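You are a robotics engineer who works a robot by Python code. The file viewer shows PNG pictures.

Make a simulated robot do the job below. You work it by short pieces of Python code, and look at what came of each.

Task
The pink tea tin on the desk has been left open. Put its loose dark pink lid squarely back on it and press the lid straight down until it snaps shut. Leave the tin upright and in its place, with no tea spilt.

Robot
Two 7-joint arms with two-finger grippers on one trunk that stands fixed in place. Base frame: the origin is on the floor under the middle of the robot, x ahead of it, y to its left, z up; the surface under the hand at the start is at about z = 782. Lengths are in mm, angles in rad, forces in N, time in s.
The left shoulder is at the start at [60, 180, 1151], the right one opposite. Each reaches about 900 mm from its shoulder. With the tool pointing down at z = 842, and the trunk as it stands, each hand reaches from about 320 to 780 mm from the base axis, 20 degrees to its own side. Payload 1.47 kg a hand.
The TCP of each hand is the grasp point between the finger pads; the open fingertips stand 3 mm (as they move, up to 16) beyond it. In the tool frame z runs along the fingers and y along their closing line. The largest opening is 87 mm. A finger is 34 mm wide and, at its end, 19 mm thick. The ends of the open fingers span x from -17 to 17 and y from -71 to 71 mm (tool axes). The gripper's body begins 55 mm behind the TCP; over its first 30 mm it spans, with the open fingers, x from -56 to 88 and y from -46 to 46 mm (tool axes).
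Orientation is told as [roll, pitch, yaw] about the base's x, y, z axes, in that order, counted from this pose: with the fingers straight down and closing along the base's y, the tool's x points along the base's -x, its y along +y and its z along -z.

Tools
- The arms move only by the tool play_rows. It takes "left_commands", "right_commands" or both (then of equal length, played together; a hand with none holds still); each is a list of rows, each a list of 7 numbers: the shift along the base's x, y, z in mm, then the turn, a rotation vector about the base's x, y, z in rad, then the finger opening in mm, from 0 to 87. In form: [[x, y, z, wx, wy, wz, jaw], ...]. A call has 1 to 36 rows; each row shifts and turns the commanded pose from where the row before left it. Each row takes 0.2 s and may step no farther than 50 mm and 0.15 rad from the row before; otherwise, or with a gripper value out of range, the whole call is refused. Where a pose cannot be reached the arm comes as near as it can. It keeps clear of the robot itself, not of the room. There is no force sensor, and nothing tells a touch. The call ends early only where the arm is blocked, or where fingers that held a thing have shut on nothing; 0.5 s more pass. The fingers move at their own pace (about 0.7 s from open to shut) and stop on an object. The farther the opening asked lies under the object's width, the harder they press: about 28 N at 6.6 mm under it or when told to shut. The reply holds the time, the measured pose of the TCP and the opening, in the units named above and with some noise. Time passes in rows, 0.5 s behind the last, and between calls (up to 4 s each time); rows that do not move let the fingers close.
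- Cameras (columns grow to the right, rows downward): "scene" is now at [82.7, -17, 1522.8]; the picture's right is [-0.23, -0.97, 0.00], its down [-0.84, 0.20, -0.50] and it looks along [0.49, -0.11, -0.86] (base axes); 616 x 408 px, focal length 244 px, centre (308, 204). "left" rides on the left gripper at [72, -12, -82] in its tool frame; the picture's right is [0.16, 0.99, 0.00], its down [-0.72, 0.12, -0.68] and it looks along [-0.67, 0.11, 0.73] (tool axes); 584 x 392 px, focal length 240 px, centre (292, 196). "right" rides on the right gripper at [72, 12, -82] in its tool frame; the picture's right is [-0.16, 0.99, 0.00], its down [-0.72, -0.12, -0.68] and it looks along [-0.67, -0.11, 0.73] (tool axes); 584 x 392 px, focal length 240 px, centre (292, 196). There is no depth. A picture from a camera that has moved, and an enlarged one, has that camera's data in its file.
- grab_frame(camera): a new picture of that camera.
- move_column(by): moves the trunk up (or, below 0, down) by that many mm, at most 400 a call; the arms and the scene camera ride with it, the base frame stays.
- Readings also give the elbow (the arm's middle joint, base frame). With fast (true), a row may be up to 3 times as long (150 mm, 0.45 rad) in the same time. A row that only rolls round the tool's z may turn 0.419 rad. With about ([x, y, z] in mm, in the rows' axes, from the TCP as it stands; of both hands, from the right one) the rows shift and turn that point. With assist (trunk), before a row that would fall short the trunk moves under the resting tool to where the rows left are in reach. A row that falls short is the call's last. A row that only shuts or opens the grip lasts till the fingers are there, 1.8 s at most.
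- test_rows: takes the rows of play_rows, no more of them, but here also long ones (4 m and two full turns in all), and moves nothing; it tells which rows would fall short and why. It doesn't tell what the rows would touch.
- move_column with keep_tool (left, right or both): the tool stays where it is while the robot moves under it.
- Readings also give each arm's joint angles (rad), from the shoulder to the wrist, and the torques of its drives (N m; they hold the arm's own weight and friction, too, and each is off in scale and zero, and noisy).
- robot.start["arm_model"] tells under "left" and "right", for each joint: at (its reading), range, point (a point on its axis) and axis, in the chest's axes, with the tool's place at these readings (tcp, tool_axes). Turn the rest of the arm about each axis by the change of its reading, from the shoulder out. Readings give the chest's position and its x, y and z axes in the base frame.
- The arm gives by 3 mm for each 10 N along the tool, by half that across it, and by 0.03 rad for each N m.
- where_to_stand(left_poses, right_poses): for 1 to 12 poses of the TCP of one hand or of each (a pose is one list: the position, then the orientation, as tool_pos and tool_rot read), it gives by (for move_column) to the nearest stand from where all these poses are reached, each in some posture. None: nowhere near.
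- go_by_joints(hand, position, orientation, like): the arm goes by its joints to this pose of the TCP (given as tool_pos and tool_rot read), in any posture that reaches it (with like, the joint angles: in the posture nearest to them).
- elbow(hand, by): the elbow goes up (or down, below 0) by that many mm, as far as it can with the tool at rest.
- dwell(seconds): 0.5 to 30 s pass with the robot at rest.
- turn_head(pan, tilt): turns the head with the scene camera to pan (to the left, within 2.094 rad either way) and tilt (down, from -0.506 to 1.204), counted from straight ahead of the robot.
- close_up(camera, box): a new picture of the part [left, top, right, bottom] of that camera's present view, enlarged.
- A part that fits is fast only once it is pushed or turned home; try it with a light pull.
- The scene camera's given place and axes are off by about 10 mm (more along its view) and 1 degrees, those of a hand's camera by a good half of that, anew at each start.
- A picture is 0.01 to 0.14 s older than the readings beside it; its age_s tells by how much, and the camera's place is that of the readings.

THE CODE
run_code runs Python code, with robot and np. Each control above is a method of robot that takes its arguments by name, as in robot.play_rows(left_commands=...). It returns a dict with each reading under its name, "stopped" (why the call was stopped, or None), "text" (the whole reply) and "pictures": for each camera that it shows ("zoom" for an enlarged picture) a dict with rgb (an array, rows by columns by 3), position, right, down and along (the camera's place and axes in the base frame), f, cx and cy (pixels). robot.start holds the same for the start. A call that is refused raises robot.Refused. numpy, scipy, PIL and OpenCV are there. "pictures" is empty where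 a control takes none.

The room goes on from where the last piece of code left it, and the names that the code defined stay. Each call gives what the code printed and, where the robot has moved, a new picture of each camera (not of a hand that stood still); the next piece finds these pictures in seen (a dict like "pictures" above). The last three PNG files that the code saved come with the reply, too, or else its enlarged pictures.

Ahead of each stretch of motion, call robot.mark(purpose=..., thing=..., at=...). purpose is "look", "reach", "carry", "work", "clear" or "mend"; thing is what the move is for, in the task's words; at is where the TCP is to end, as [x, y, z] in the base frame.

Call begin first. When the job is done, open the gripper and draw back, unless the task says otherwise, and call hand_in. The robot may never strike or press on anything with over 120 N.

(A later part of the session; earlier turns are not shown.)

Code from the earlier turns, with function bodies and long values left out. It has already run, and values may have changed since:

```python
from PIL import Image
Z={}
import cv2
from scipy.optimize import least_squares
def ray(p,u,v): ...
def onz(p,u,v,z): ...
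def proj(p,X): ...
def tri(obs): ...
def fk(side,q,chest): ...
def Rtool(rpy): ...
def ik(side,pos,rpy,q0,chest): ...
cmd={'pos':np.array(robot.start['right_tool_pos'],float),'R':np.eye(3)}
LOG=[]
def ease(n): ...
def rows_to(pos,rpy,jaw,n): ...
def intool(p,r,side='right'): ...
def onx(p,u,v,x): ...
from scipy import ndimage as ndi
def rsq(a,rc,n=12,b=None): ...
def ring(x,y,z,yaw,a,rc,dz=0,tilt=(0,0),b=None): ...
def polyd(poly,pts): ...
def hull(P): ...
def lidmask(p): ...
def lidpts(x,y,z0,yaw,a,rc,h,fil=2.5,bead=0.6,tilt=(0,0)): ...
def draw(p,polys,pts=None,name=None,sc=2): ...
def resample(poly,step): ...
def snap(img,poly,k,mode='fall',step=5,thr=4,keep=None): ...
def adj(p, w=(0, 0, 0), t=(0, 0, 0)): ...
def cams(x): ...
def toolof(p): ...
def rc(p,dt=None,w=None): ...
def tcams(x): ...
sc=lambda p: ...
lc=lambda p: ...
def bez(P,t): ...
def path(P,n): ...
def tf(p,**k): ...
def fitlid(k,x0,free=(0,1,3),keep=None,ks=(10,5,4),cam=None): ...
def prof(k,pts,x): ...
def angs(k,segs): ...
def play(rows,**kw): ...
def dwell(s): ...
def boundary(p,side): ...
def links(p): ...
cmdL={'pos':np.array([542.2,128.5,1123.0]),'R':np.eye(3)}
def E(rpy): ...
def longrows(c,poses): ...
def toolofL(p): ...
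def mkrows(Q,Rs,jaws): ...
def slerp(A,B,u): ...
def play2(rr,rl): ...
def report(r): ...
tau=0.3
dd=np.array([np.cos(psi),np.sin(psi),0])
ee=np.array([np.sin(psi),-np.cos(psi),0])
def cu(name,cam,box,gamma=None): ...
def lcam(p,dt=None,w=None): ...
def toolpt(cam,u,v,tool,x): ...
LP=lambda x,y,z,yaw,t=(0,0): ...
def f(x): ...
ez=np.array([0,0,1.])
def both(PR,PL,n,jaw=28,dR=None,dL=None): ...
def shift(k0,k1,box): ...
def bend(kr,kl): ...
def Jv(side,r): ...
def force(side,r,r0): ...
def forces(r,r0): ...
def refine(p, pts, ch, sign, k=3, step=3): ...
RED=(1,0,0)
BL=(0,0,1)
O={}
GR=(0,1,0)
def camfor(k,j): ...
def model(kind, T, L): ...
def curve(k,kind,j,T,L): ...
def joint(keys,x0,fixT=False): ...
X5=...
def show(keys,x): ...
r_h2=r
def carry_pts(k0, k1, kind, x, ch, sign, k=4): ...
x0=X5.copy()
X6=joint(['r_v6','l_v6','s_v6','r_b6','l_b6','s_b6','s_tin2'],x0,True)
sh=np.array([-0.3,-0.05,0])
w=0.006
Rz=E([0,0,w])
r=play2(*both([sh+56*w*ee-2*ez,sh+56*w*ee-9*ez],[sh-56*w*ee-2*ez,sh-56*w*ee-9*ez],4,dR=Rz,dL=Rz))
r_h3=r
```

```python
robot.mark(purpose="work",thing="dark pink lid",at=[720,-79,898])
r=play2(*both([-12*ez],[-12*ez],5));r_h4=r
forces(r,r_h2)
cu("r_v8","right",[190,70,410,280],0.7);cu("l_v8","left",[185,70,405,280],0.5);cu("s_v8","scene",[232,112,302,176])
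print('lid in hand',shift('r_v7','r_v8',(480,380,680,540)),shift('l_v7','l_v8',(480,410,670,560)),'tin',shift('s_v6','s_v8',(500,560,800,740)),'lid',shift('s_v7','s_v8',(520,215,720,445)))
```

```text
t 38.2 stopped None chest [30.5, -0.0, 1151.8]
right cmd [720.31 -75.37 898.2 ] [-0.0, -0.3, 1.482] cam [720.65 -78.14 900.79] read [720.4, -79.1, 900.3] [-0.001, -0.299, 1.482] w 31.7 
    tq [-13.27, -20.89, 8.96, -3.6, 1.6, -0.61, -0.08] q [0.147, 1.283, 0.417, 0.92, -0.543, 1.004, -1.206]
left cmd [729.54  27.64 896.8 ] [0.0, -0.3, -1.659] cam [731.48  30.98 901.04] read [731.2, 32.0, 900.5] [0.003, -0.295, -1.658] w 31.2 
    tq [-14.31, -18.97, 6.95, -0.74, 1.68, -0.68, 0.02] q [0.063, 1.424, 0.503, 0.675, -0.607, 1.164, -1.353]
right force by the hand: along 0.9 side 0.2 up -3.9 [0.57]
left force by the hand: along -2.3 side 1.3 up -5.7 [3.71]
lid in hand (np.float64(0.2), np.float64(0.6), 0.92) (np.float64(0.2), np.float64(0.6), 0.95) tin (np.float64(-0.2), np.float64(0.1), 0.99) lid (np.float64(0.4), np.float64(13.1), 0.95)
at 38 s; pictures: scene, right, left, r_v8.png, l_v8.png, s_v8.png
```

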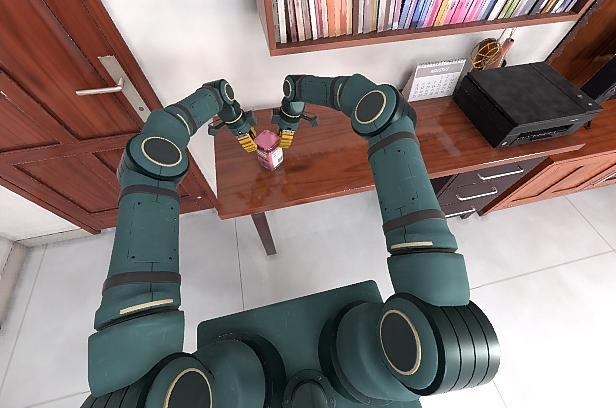

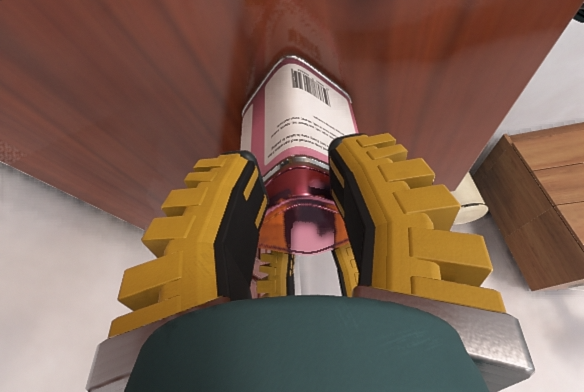

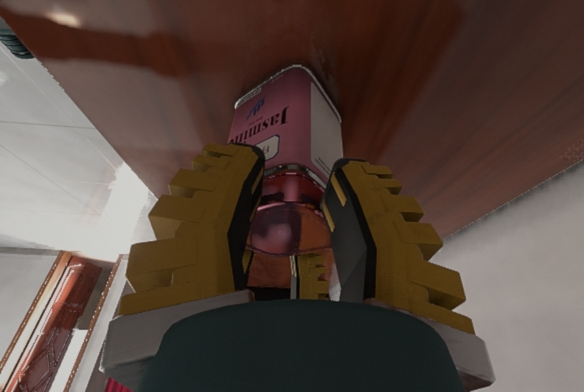

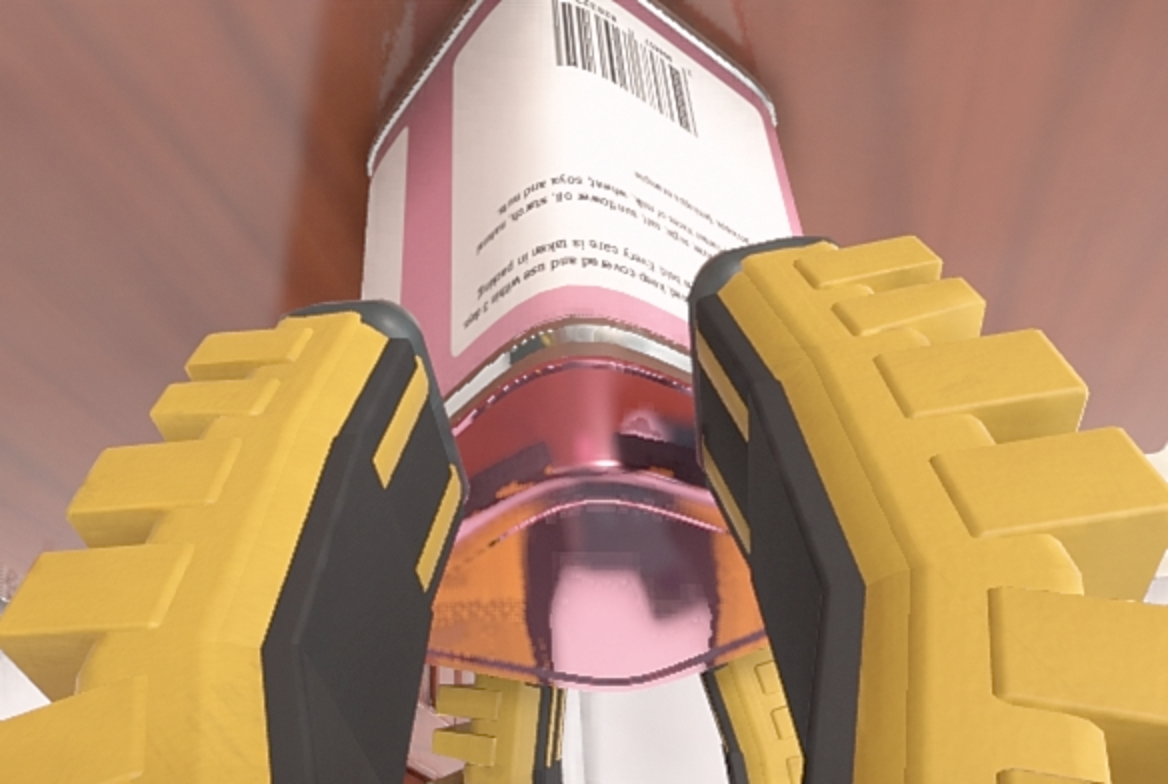

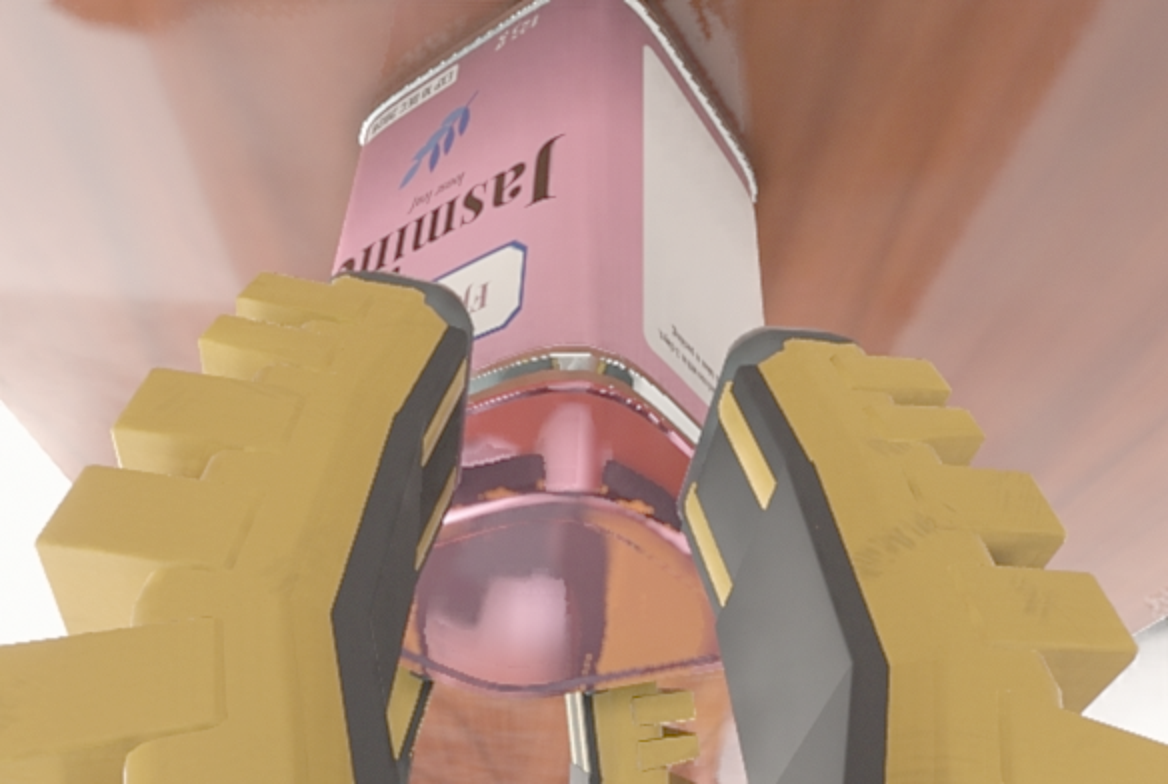

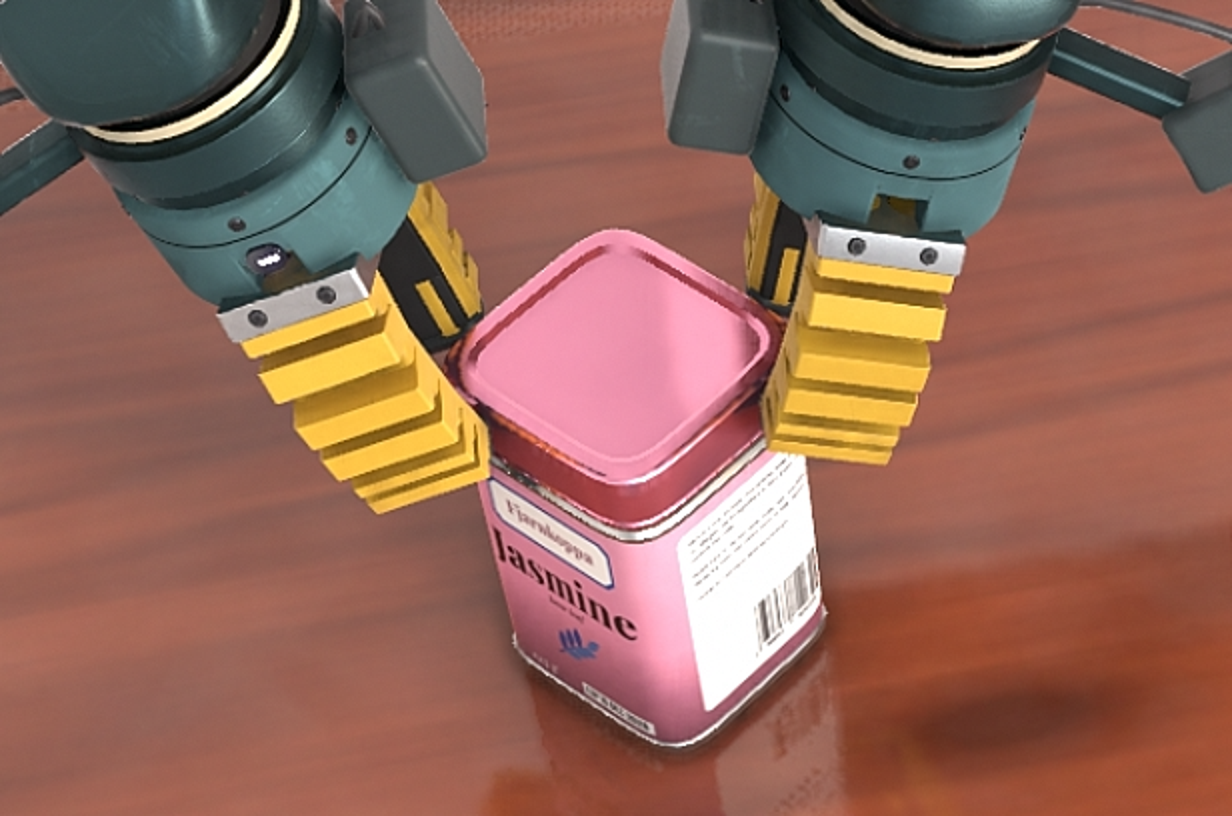

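```python
cu("r_g8","right",[255,140,345,200],0.7);cu("l_g8","left",[245,145,335,205],0.5);cu("s_g8","scene",[248,134,290,162])
r=play2(*both([3*dd-1*ez,3.5*dd-6*ez],[-3*dd-1*ez,-3.5*dd-5.5*ez],5));r_h5=r
forces(r,r_h2)
cu("r_g9","right",[255,140,345,200],0.7);cu("l_g9","left",[245,145,335,205],0.5);cu("s_g9","scene",[248,134,290,162])
cu("r_v9","right",[190,70,410,280],0.7);cu("l_v9","left",[185,70,405,280],0.5);cu("s_v9","scene",[232,112,302,176])
print('lid in hand',shift('r_v8','r_v9',(480,380,680,540)),shift('l_v8','l_v9',(480,410,670,560)),'tin',shift('s_v8','s_v9',(500,560,800,740)),'lid',shift('s_v8','s_v9',(520,240,720,470)))
def pair(ks,name,g=0.6): Image.fromarray((255*(np.vstack([np.hstack([cv2.resize(Z[k]['rgb'],(584,392)) for k in row]) for row in ks])/255.)**g).astype(np.uint8)).save(name)
pair([['r_g8','r_g9'],['l_g8','l_g9'],['s_g8','s_g9']],'pair.png')
```

```text
t 39.5 stopped None chest [29.2, -0.8, 1151.1]
right cmd [720.7  -71.89 892.2 ] [-0.0, -0.3, 1.482] cam [721.   -79.12 897.  ] read [720.0, -79.3, 896.6] [-0.003, -0.297, 1.479] w 31.7 
    tq [-16.32, -17.64, 10.79, -2.75, 2.14, -1.5, -0.09] q [0.145, 1.292, 0.414, 0.913, -0.546, 1.0, -1.206]
left cmd [729.16  24.16 891.3 ] [0.0, -0.3, -1.659] cam [731.7   30.92 897.09] read [732.5, 32.0, 896.7] [0.006, -0.295, -1.658] w 31.2 
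    tq [-15.35, -16.96, 7.47, 1.4, 2.16, -0.71, 0.15] q [0.061, 1.435, 0.503, 0.663, -0.607, 1.164, -1.358]
right force by the hand: along 7.4 side 3.0 up -7.8 [1.65]
left force by the hand: along -5.9 side 0.9 up -8.4 [4.54]
lid in hand (np.float64(0.6), np.float64(8.4), 0.83) (np.float64(-0.3), np.float64(7.3), 0.87) tin (np.float64(-0.3), np.float64(-0.3), 0.99) lid (np.float64(0.6), np.float64(0.9), 0.97)
at 40 s; pictures: scene, right, left, l_v9.png, s_v9.png, pair.png
```

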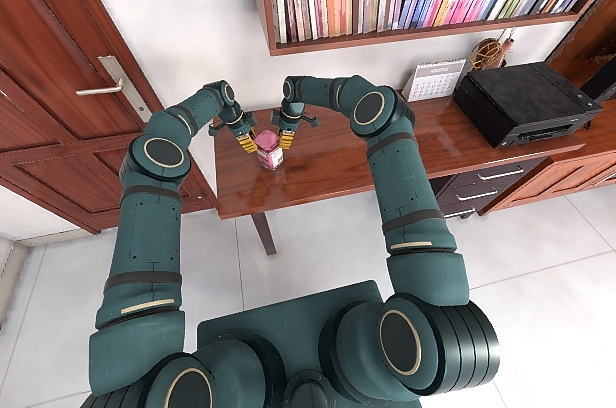

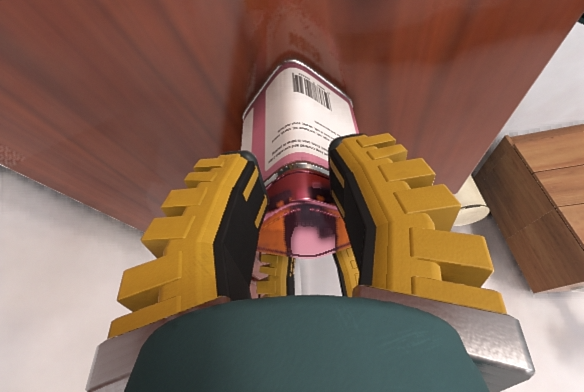

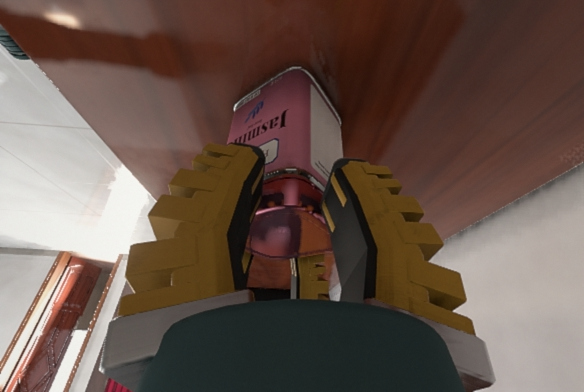

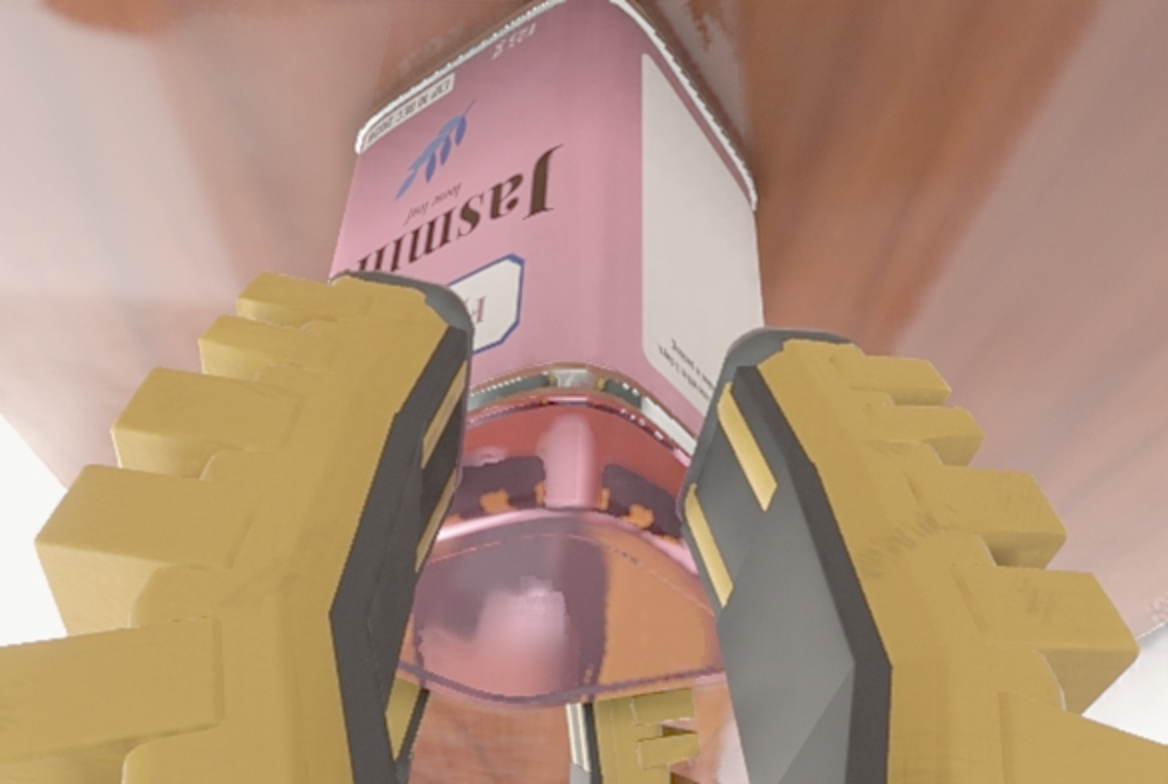

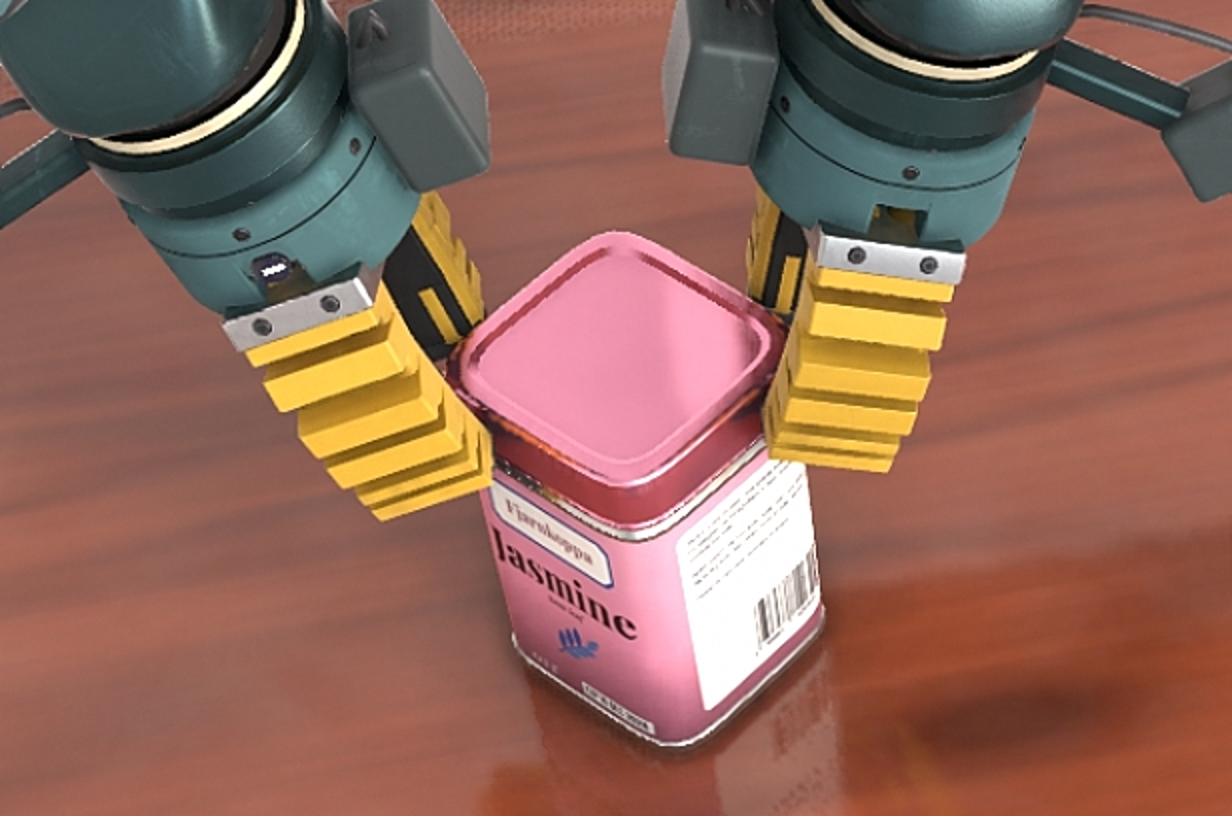

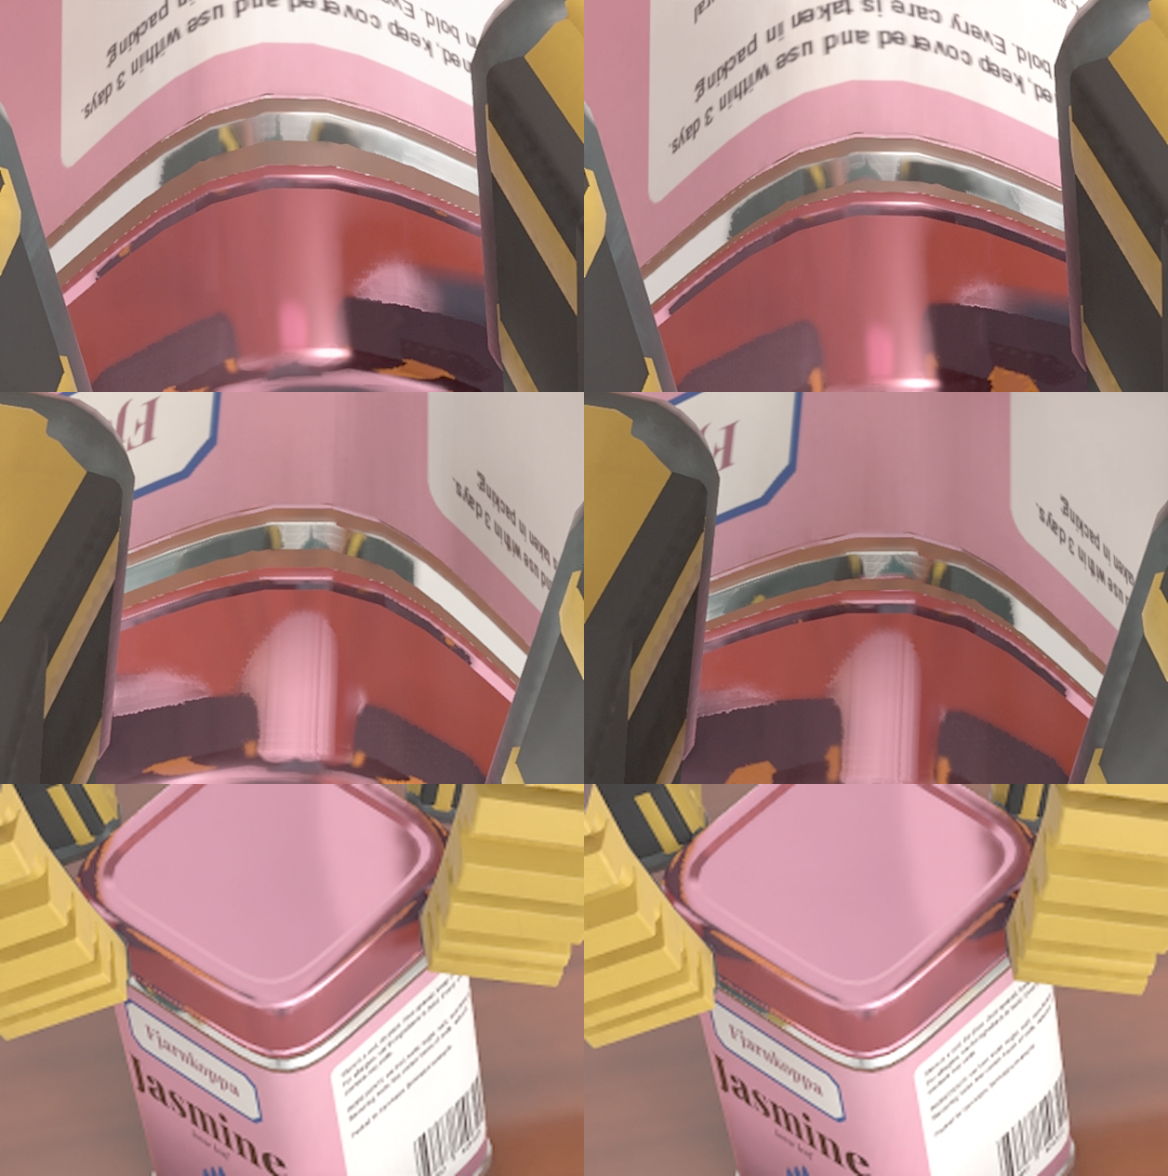

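```python
tc=np.array([726.2,-24.4,0])
n=11
RP=E([0,0,1.482])
QR,eR=path([cmd['pos'],cmd['pos']-24*dd+8*ez,cmd['pos']-22*dd+48*ez,tc-25*dd+936*ez,tc+924*ez],n)
QL,eL=path([cmdL['pos'],cmdL['pos']+24*dd+8*ez,np.array([728,80,908.]),np.array([720,112,910.])],n)
rr=mkrows(QR,slerp(cmd['R'],RP,(eR-0.2)/0.8),[28]*n);rl=mkrows(QL,slerp(cmdL['R'],E([0,-tau,-1.53]),(eL-.2)/.8),[28]*n)
for a_,b_ in zip(QR,QL): print(a_,((a_-tc)@dd).round(1),b_,((b_-tc)@dd).round(1))
t=robot.test_rows(right_commands=rr+[[0,0,-30,0,0,0,28]],left_commands=rl+[[0,0,0,0,0,0,28]]);print(t['text'])
```

```text
[720.7  -71.89 892.2 ] -47.8 [729.16  24.16 891.3 ] 48.6
[720.47 -73.99 893.03] -49.9 [729.36  26.16 891.97] 50.6
[719.89 -79.16 896.4 ] -55.1 [729.77  31.67 893.75] 56.1
[719.31 -84.35 903.99] -60.3 [730.    39.96 896.3 ] 64.4
[719.29 -84.7  915.27] -60.7 [729.75  50.28 899.22] 74.6
[720.17 -77.17 925.32] -53.1 [728.9   61.84 902.16] 86.0
[721.56 -65.09 930.33] -40.9 [727.49  73.84 904.8 ] 97.8
[723.02 -52.42 931.21] -28.2 [725.66  85.46 906.93] 109.1
[724.31 -41.11 929.7 ] -16.8 [723.67  95.89 908.46] 119.3
[725.32 -32.21 927.21] -7.9 [721.84 104.32 909.39] 127.4
[725.97 -26.45 924.95] -2.1 [720.51 109.95 909.86] 132.9
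[726.2 -24.4 924. ] 0.0 [720. 112. 910.] 134.9
every row is in reach
at 40 s; pictures: scene
```

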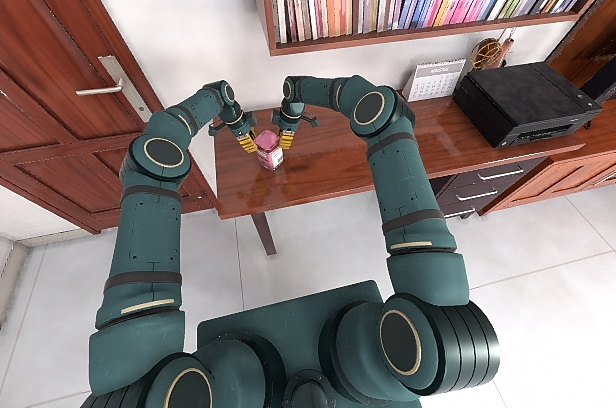

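```python
QR,eR=path([cmd['pos'],cmd['pos']-30*dd+8*ez,cmd['pos']-24*dd+48*ez,tc-25*dd+936*ez,tc+922*ez],n)
QL,eL=path([cmdL['pos'],cmdL['pos']+24*dd+10*ez,np.array([728,80,908.]),np.array([720,112,910.])],n)
rr=mkrows(QR,slerp(cmd['R'],RP,(eR-0.2)/0.8),[28]*n);rl=mkrows(QL,slerp(cmdL['R'],E([0,-tau,-1.53]),(eL-.2)/.8),[28]*n)
robot.mark(purpose="reach",thing="top of the dark pink lid",at=[726,-24,915])
r=play2(rr,rl);r_p0=r
cu("r_p0","right",[150,30,440,260],0.7);cu("l_p0","left",[225,140,365,290],0.5);cu("s_p0","scene",[232,112,302,176])
print('tin',shift('s_v6','s_p0',(500,560,800,740)))
```

```text
t 40.6 stopped stopped in row 4 (left hand): the held thing left the tool; the commanded pose is now the measured one chest [29.5, -0.7, 1151.4]
right cmd [726.2 -24.4 922. ] [0.0, -0.0, 1.482] cam [718.2  -87.46 910.89] read [720.1, -88.8, 911.1] [-0.003, -0.28, 1.482] w 29.6 
    tq [-8.78, -25.11, 5.78, -6.04, 0.29, 0.01, -0.11] q [0.148, 1.25, 0.407, 0.951, -0.546, 1.007, -1.199]
left cmd [720. 112. 910.] [-0.0, -0.3, -1.53] cam [730.95  46.23 898.94] read [730.8, 46.8, 900.7] [0.001, -0.298, -1.652] w 29.1 
    tq [-9.05, -23.69, 5.17, -3.37, 0.47, -0.24, 0.01] q [0.089, 1.403, 0.499, 0.709, -0.602, 1.154, -1.363]
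tin (np.float64(0.2), np.float64(0.8), 0.98)
at 41 s; pictures: scene, right, left, r_p0.png, l_p0.png, s_p0.png
```

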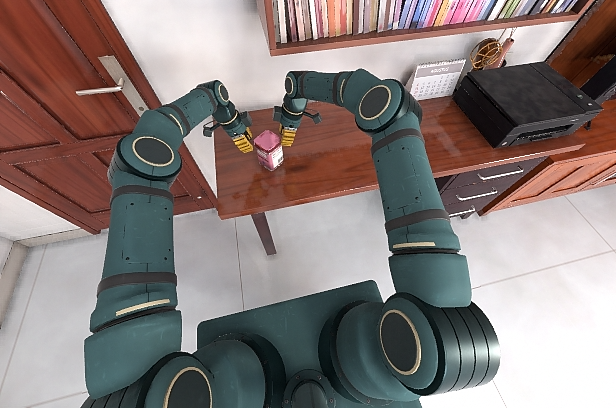

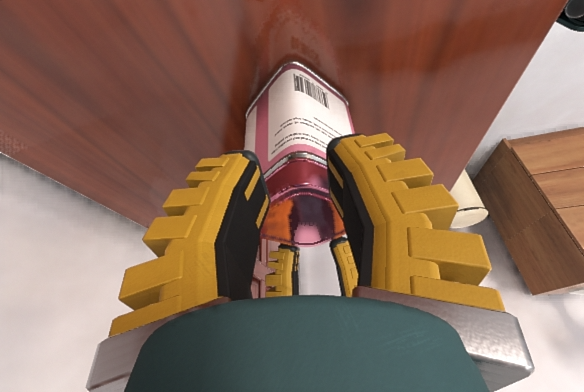

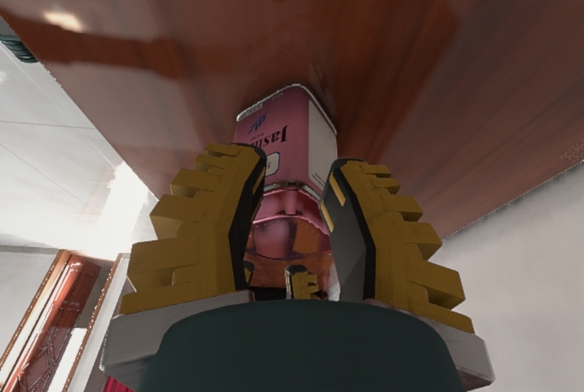

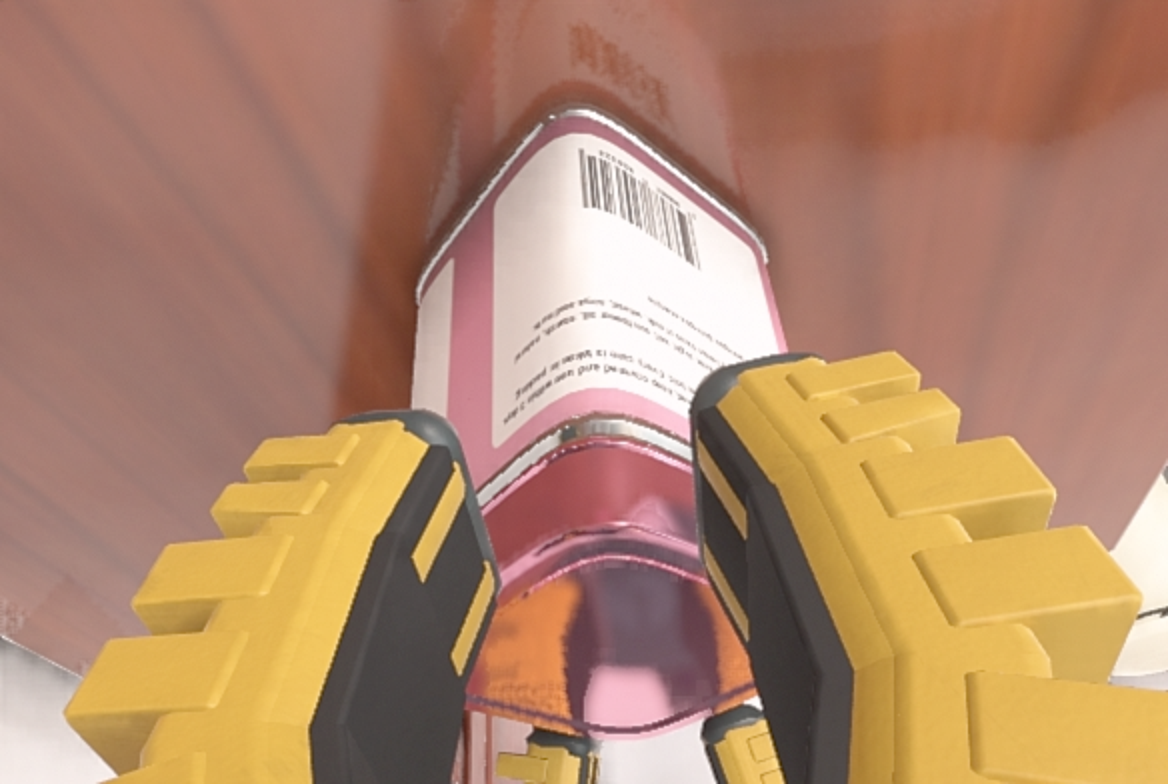

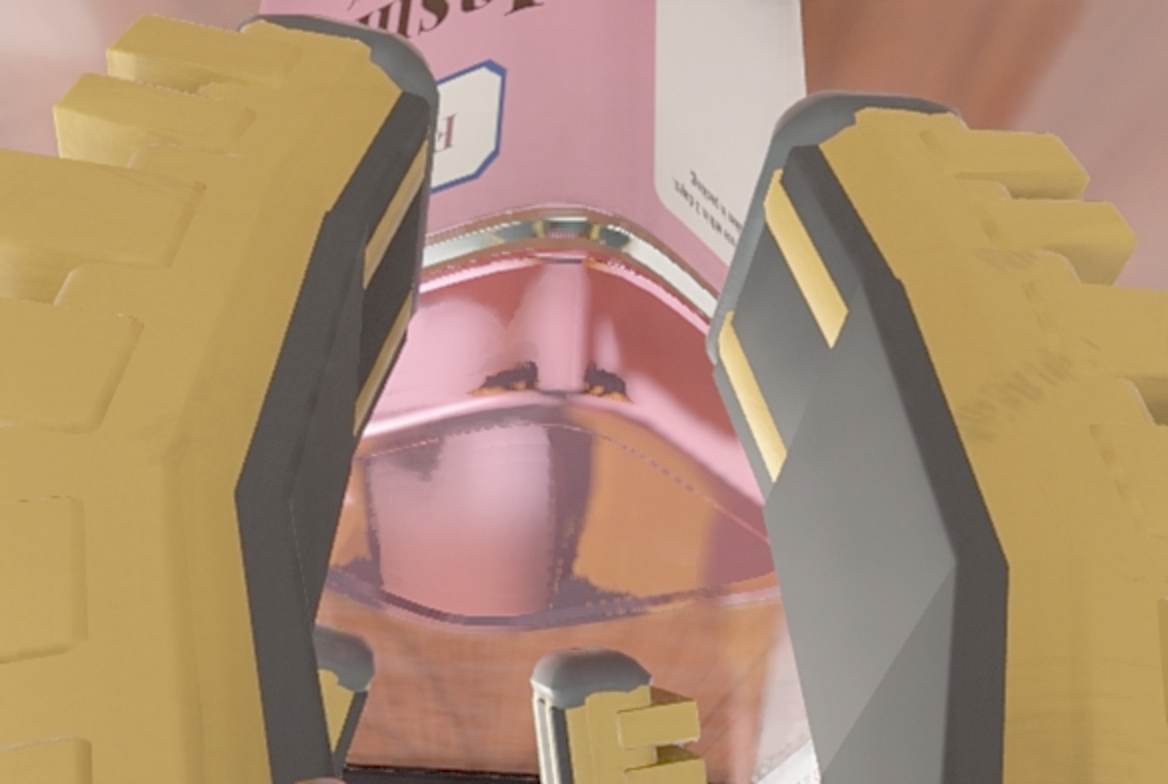

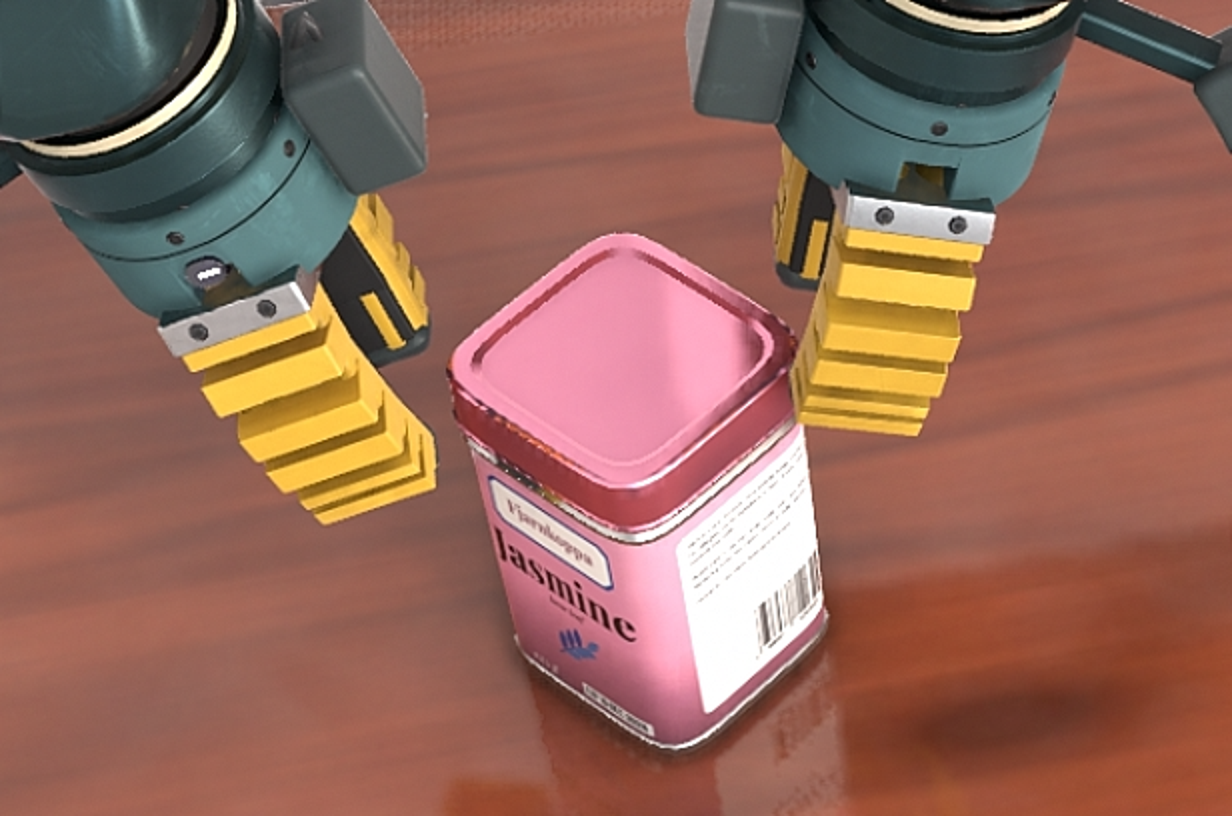

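```python
n=9
QR,eR=path([cmd['pos'],cmd['pos']+24*ez,tc-25*dd+934*ez,tc+921*ez],n)
QL,eL=path([cmdL['pos'],np.array([728,80,906.]),np.array([720,112,908.])],n)
rr=mkrows(QR,slerp(cmd['R'],RP,eR),[28]*n);rl=mkrows(QL,slerp(cmdL['R'],E([0,-tau,-1.53]),eL),[28]*n)
r=play2(rr,rl);r_p0=r
cu("r_p0","right",[150,30,440,260],0.7);cu("l_p0","left",[225,190,365,300],0.5);cu("s_p0","scene",[232,112,302,176])
print('tin',shift('s_v6','s_p0',(500,560,800,740)))
```

```text
t 42.8 stopped None chest [29.7, -0.8, 1150.6]
right cmd [726.2 -24.4 921. ] [0.0, 0.0, 1.482] cam [727.65 -24.15 920.98] read [725.9, -25.7, 921.1] [0.0, -0.004, 1.482] w 29.6 
    tq [-9.5, -26.67, 3.93, -6.88, 0.11, 0.01, -0.08] q [-0.112, 1.386, 0.262, 0.681, -0.641, 1.225, -1.045]
left cmd [720. 112. 908.] [-0.0, -0.3, -1.53] cam [719.17 110.74 907.97] read [719.7, 111.4, 908.0] [0.003, -0.3, -1.531] w 29.1 
    tq [-7.97, -24.06, 5.69, -4.16, 0.29, -0.17, 0.07] q [0.215, 1.26, 0.476, 0.929, -0.585, 1.051, -1.283]
tin (np.float64(-0.2), np.float64(0.8), 0.98)
at 43 s; pictures: scene, right, left, r_p0.png, l_p0.png, s_p0.png
```

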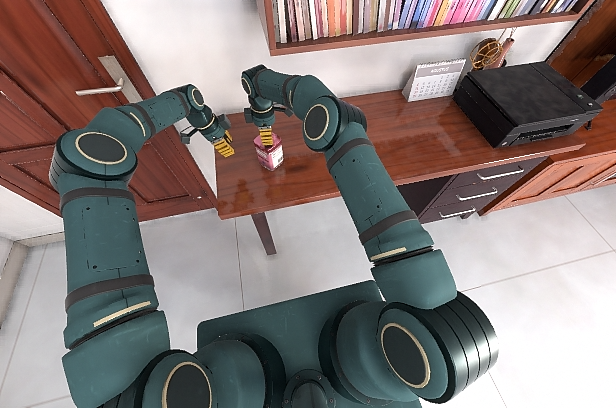

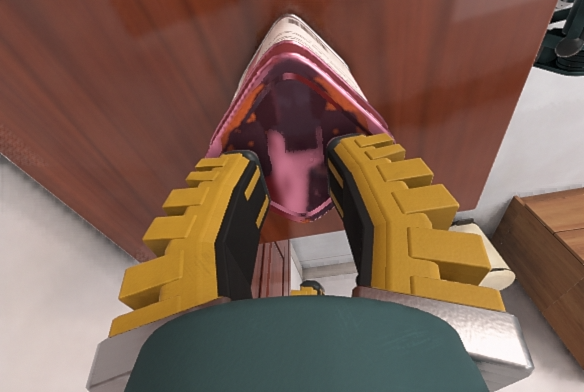

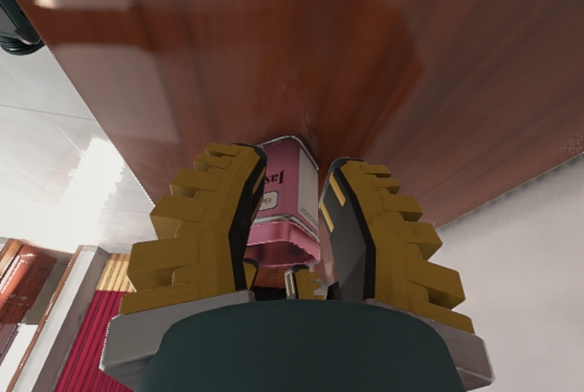

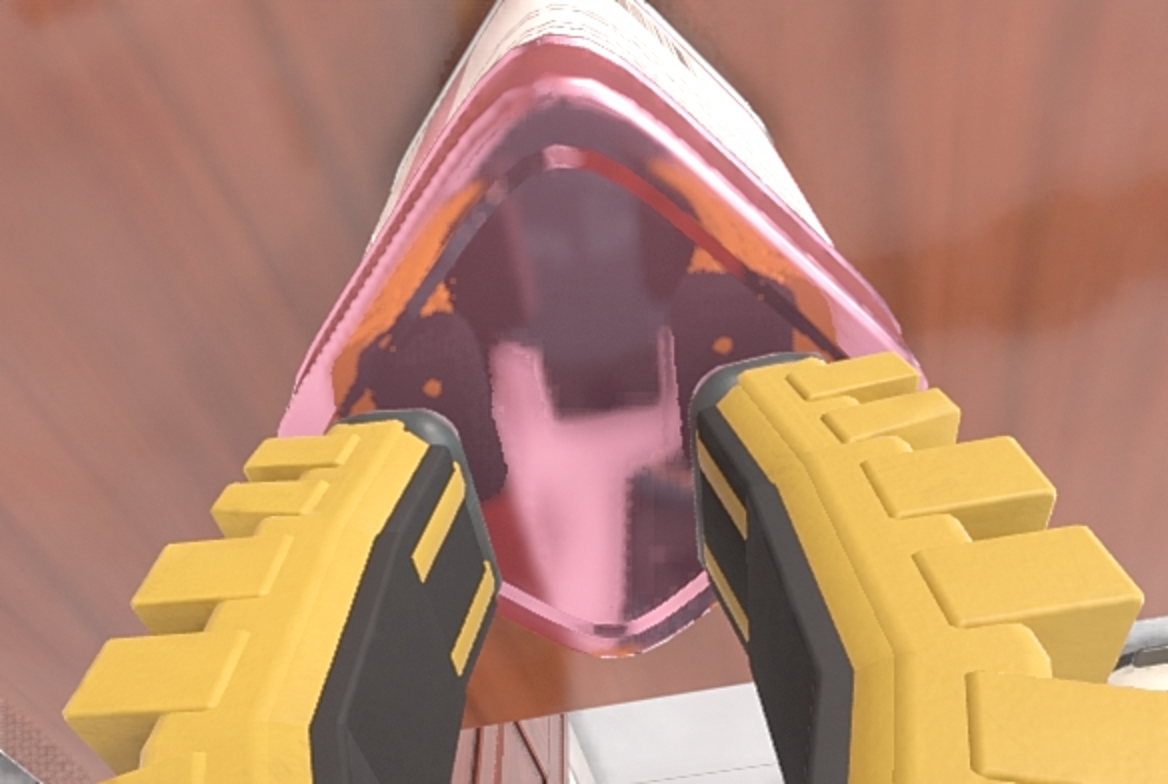

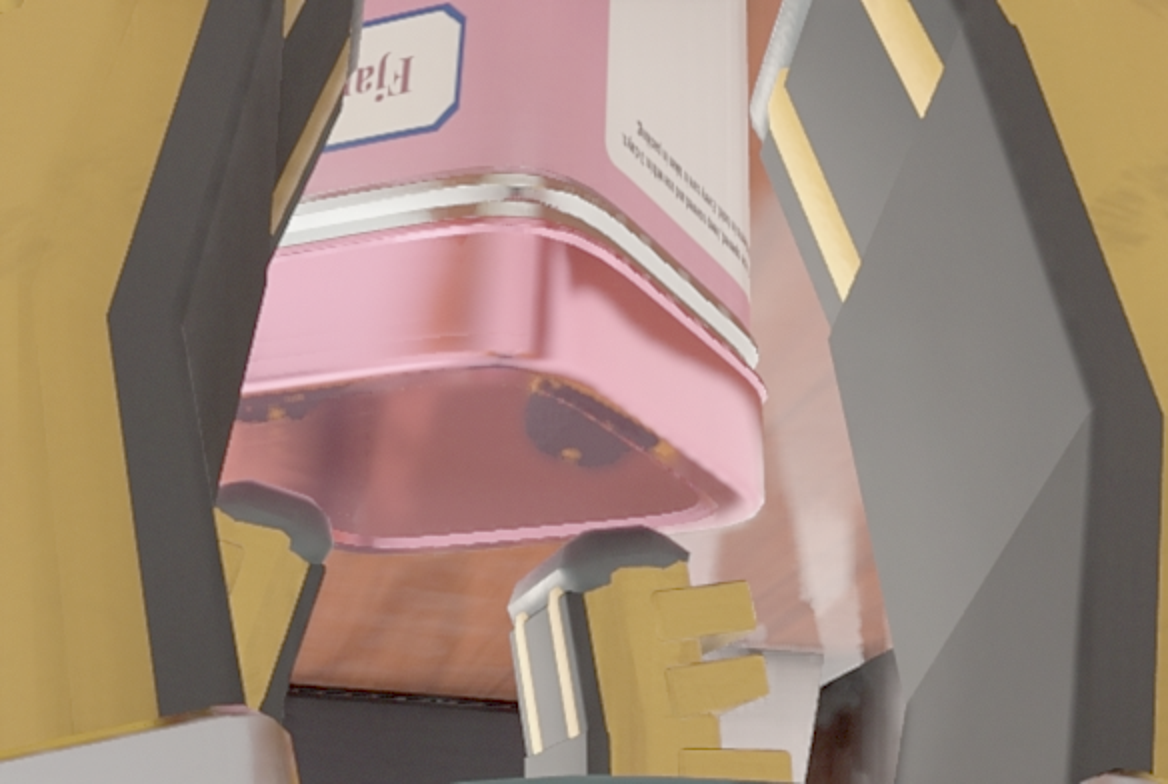

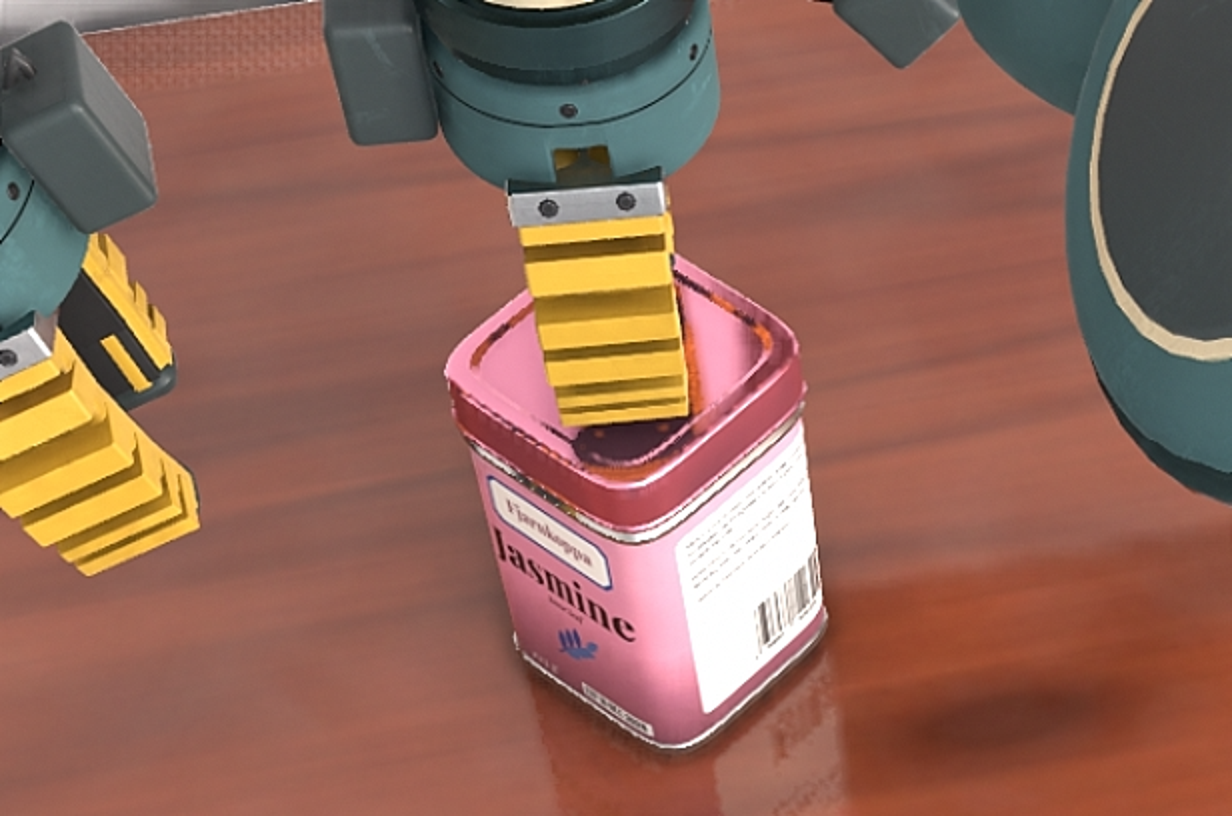

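```python
# fit joint stiffnesses from the loaded poses seen so far
data=[]
ref={'right':LOG[-2][1],'left':LOG[-2][1]}
for r_,cR,cL in((r_h3,[720.31,-75.37,910.2],[729.54,27.64,908.8]),(r_h4,[720.31,-75.37,898.2],[729.54,27.64,896.8]),(r_h5,[720.7,-71.89,892.2],[729.16,24.16,891.3])):
    for s_,c_,t_ in(('right',cR,toolof(r_['g'])[0]),('left',cL,toolofL(r_['gl'])[0])):
        F,_=force(s_,r_,ref[s_]);J,_=Jv(s_,r_);data.append((J,F,np.array(c_)-t_+([.8,0,0] if s_=='right' else [.5,-1,.7])));print(s_,F,data[-1][2])
def Cm(J,c): return J.T@np.diag(c)@J/1000
def f(x):
    c=np.exp(x);return np.r_[np.concatenate([Cm(J,c)@F-d for J,F,d in data])/0.7,(x-np.log(1/np.array([1200,1200,700,700,200,200,200.])))/0.6]
s=least_squares(f,np.log(1/np.array([1200,1200,700,700,200,200,200.])));cj=np.exp(s.x);print(1/cj,np.abs(s.fun).mean())
J,ax=Jv('right',r_p0);Cc=Cm(J,cj);print(Cc,Cc@[0,0,-40],'turn',(ax.T@(cj*(J@[0,0,-40])/1000)).round(4).tolist())
cu("l_q0","left",[250,200,330,255],0.6);cu("s_q0","scene",[248,134,290,162])
```

```text
right [1.15 9.44 0.09] [-0.18  3.96  0.13]
left [ 0.04 -6.66  1.42] [-0.79 -3.51 -0.39]
right [ 1.04  9.64 -3.2 ] [ 0.46  2.77 -2.59]
left [ 0.04 -8.73 -4.03] [-1.44 -4.34 -3.54]
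right [ 4.57 15.78 -7.1 ] [ 0.5   7.23 -4.8 ]
left [ -0.73 -12.22  -6.67] [-2.04 -7.76 -5.09]
[2857.19  785.7  1853.63 1269.5   308.19   77.29  199.93] 0.9745263001107962
[[ 0.64  0.04  0.3 ]
 [ 0.04  0.47 -0.1 ]
 [ 0.3  -0.1   0.61]] [-11.88   4.06 -24.31] turn [-0.0099, 0.0402, 0.0127]
at 43 s; pictures: l_q0.png, s_q0.png
```

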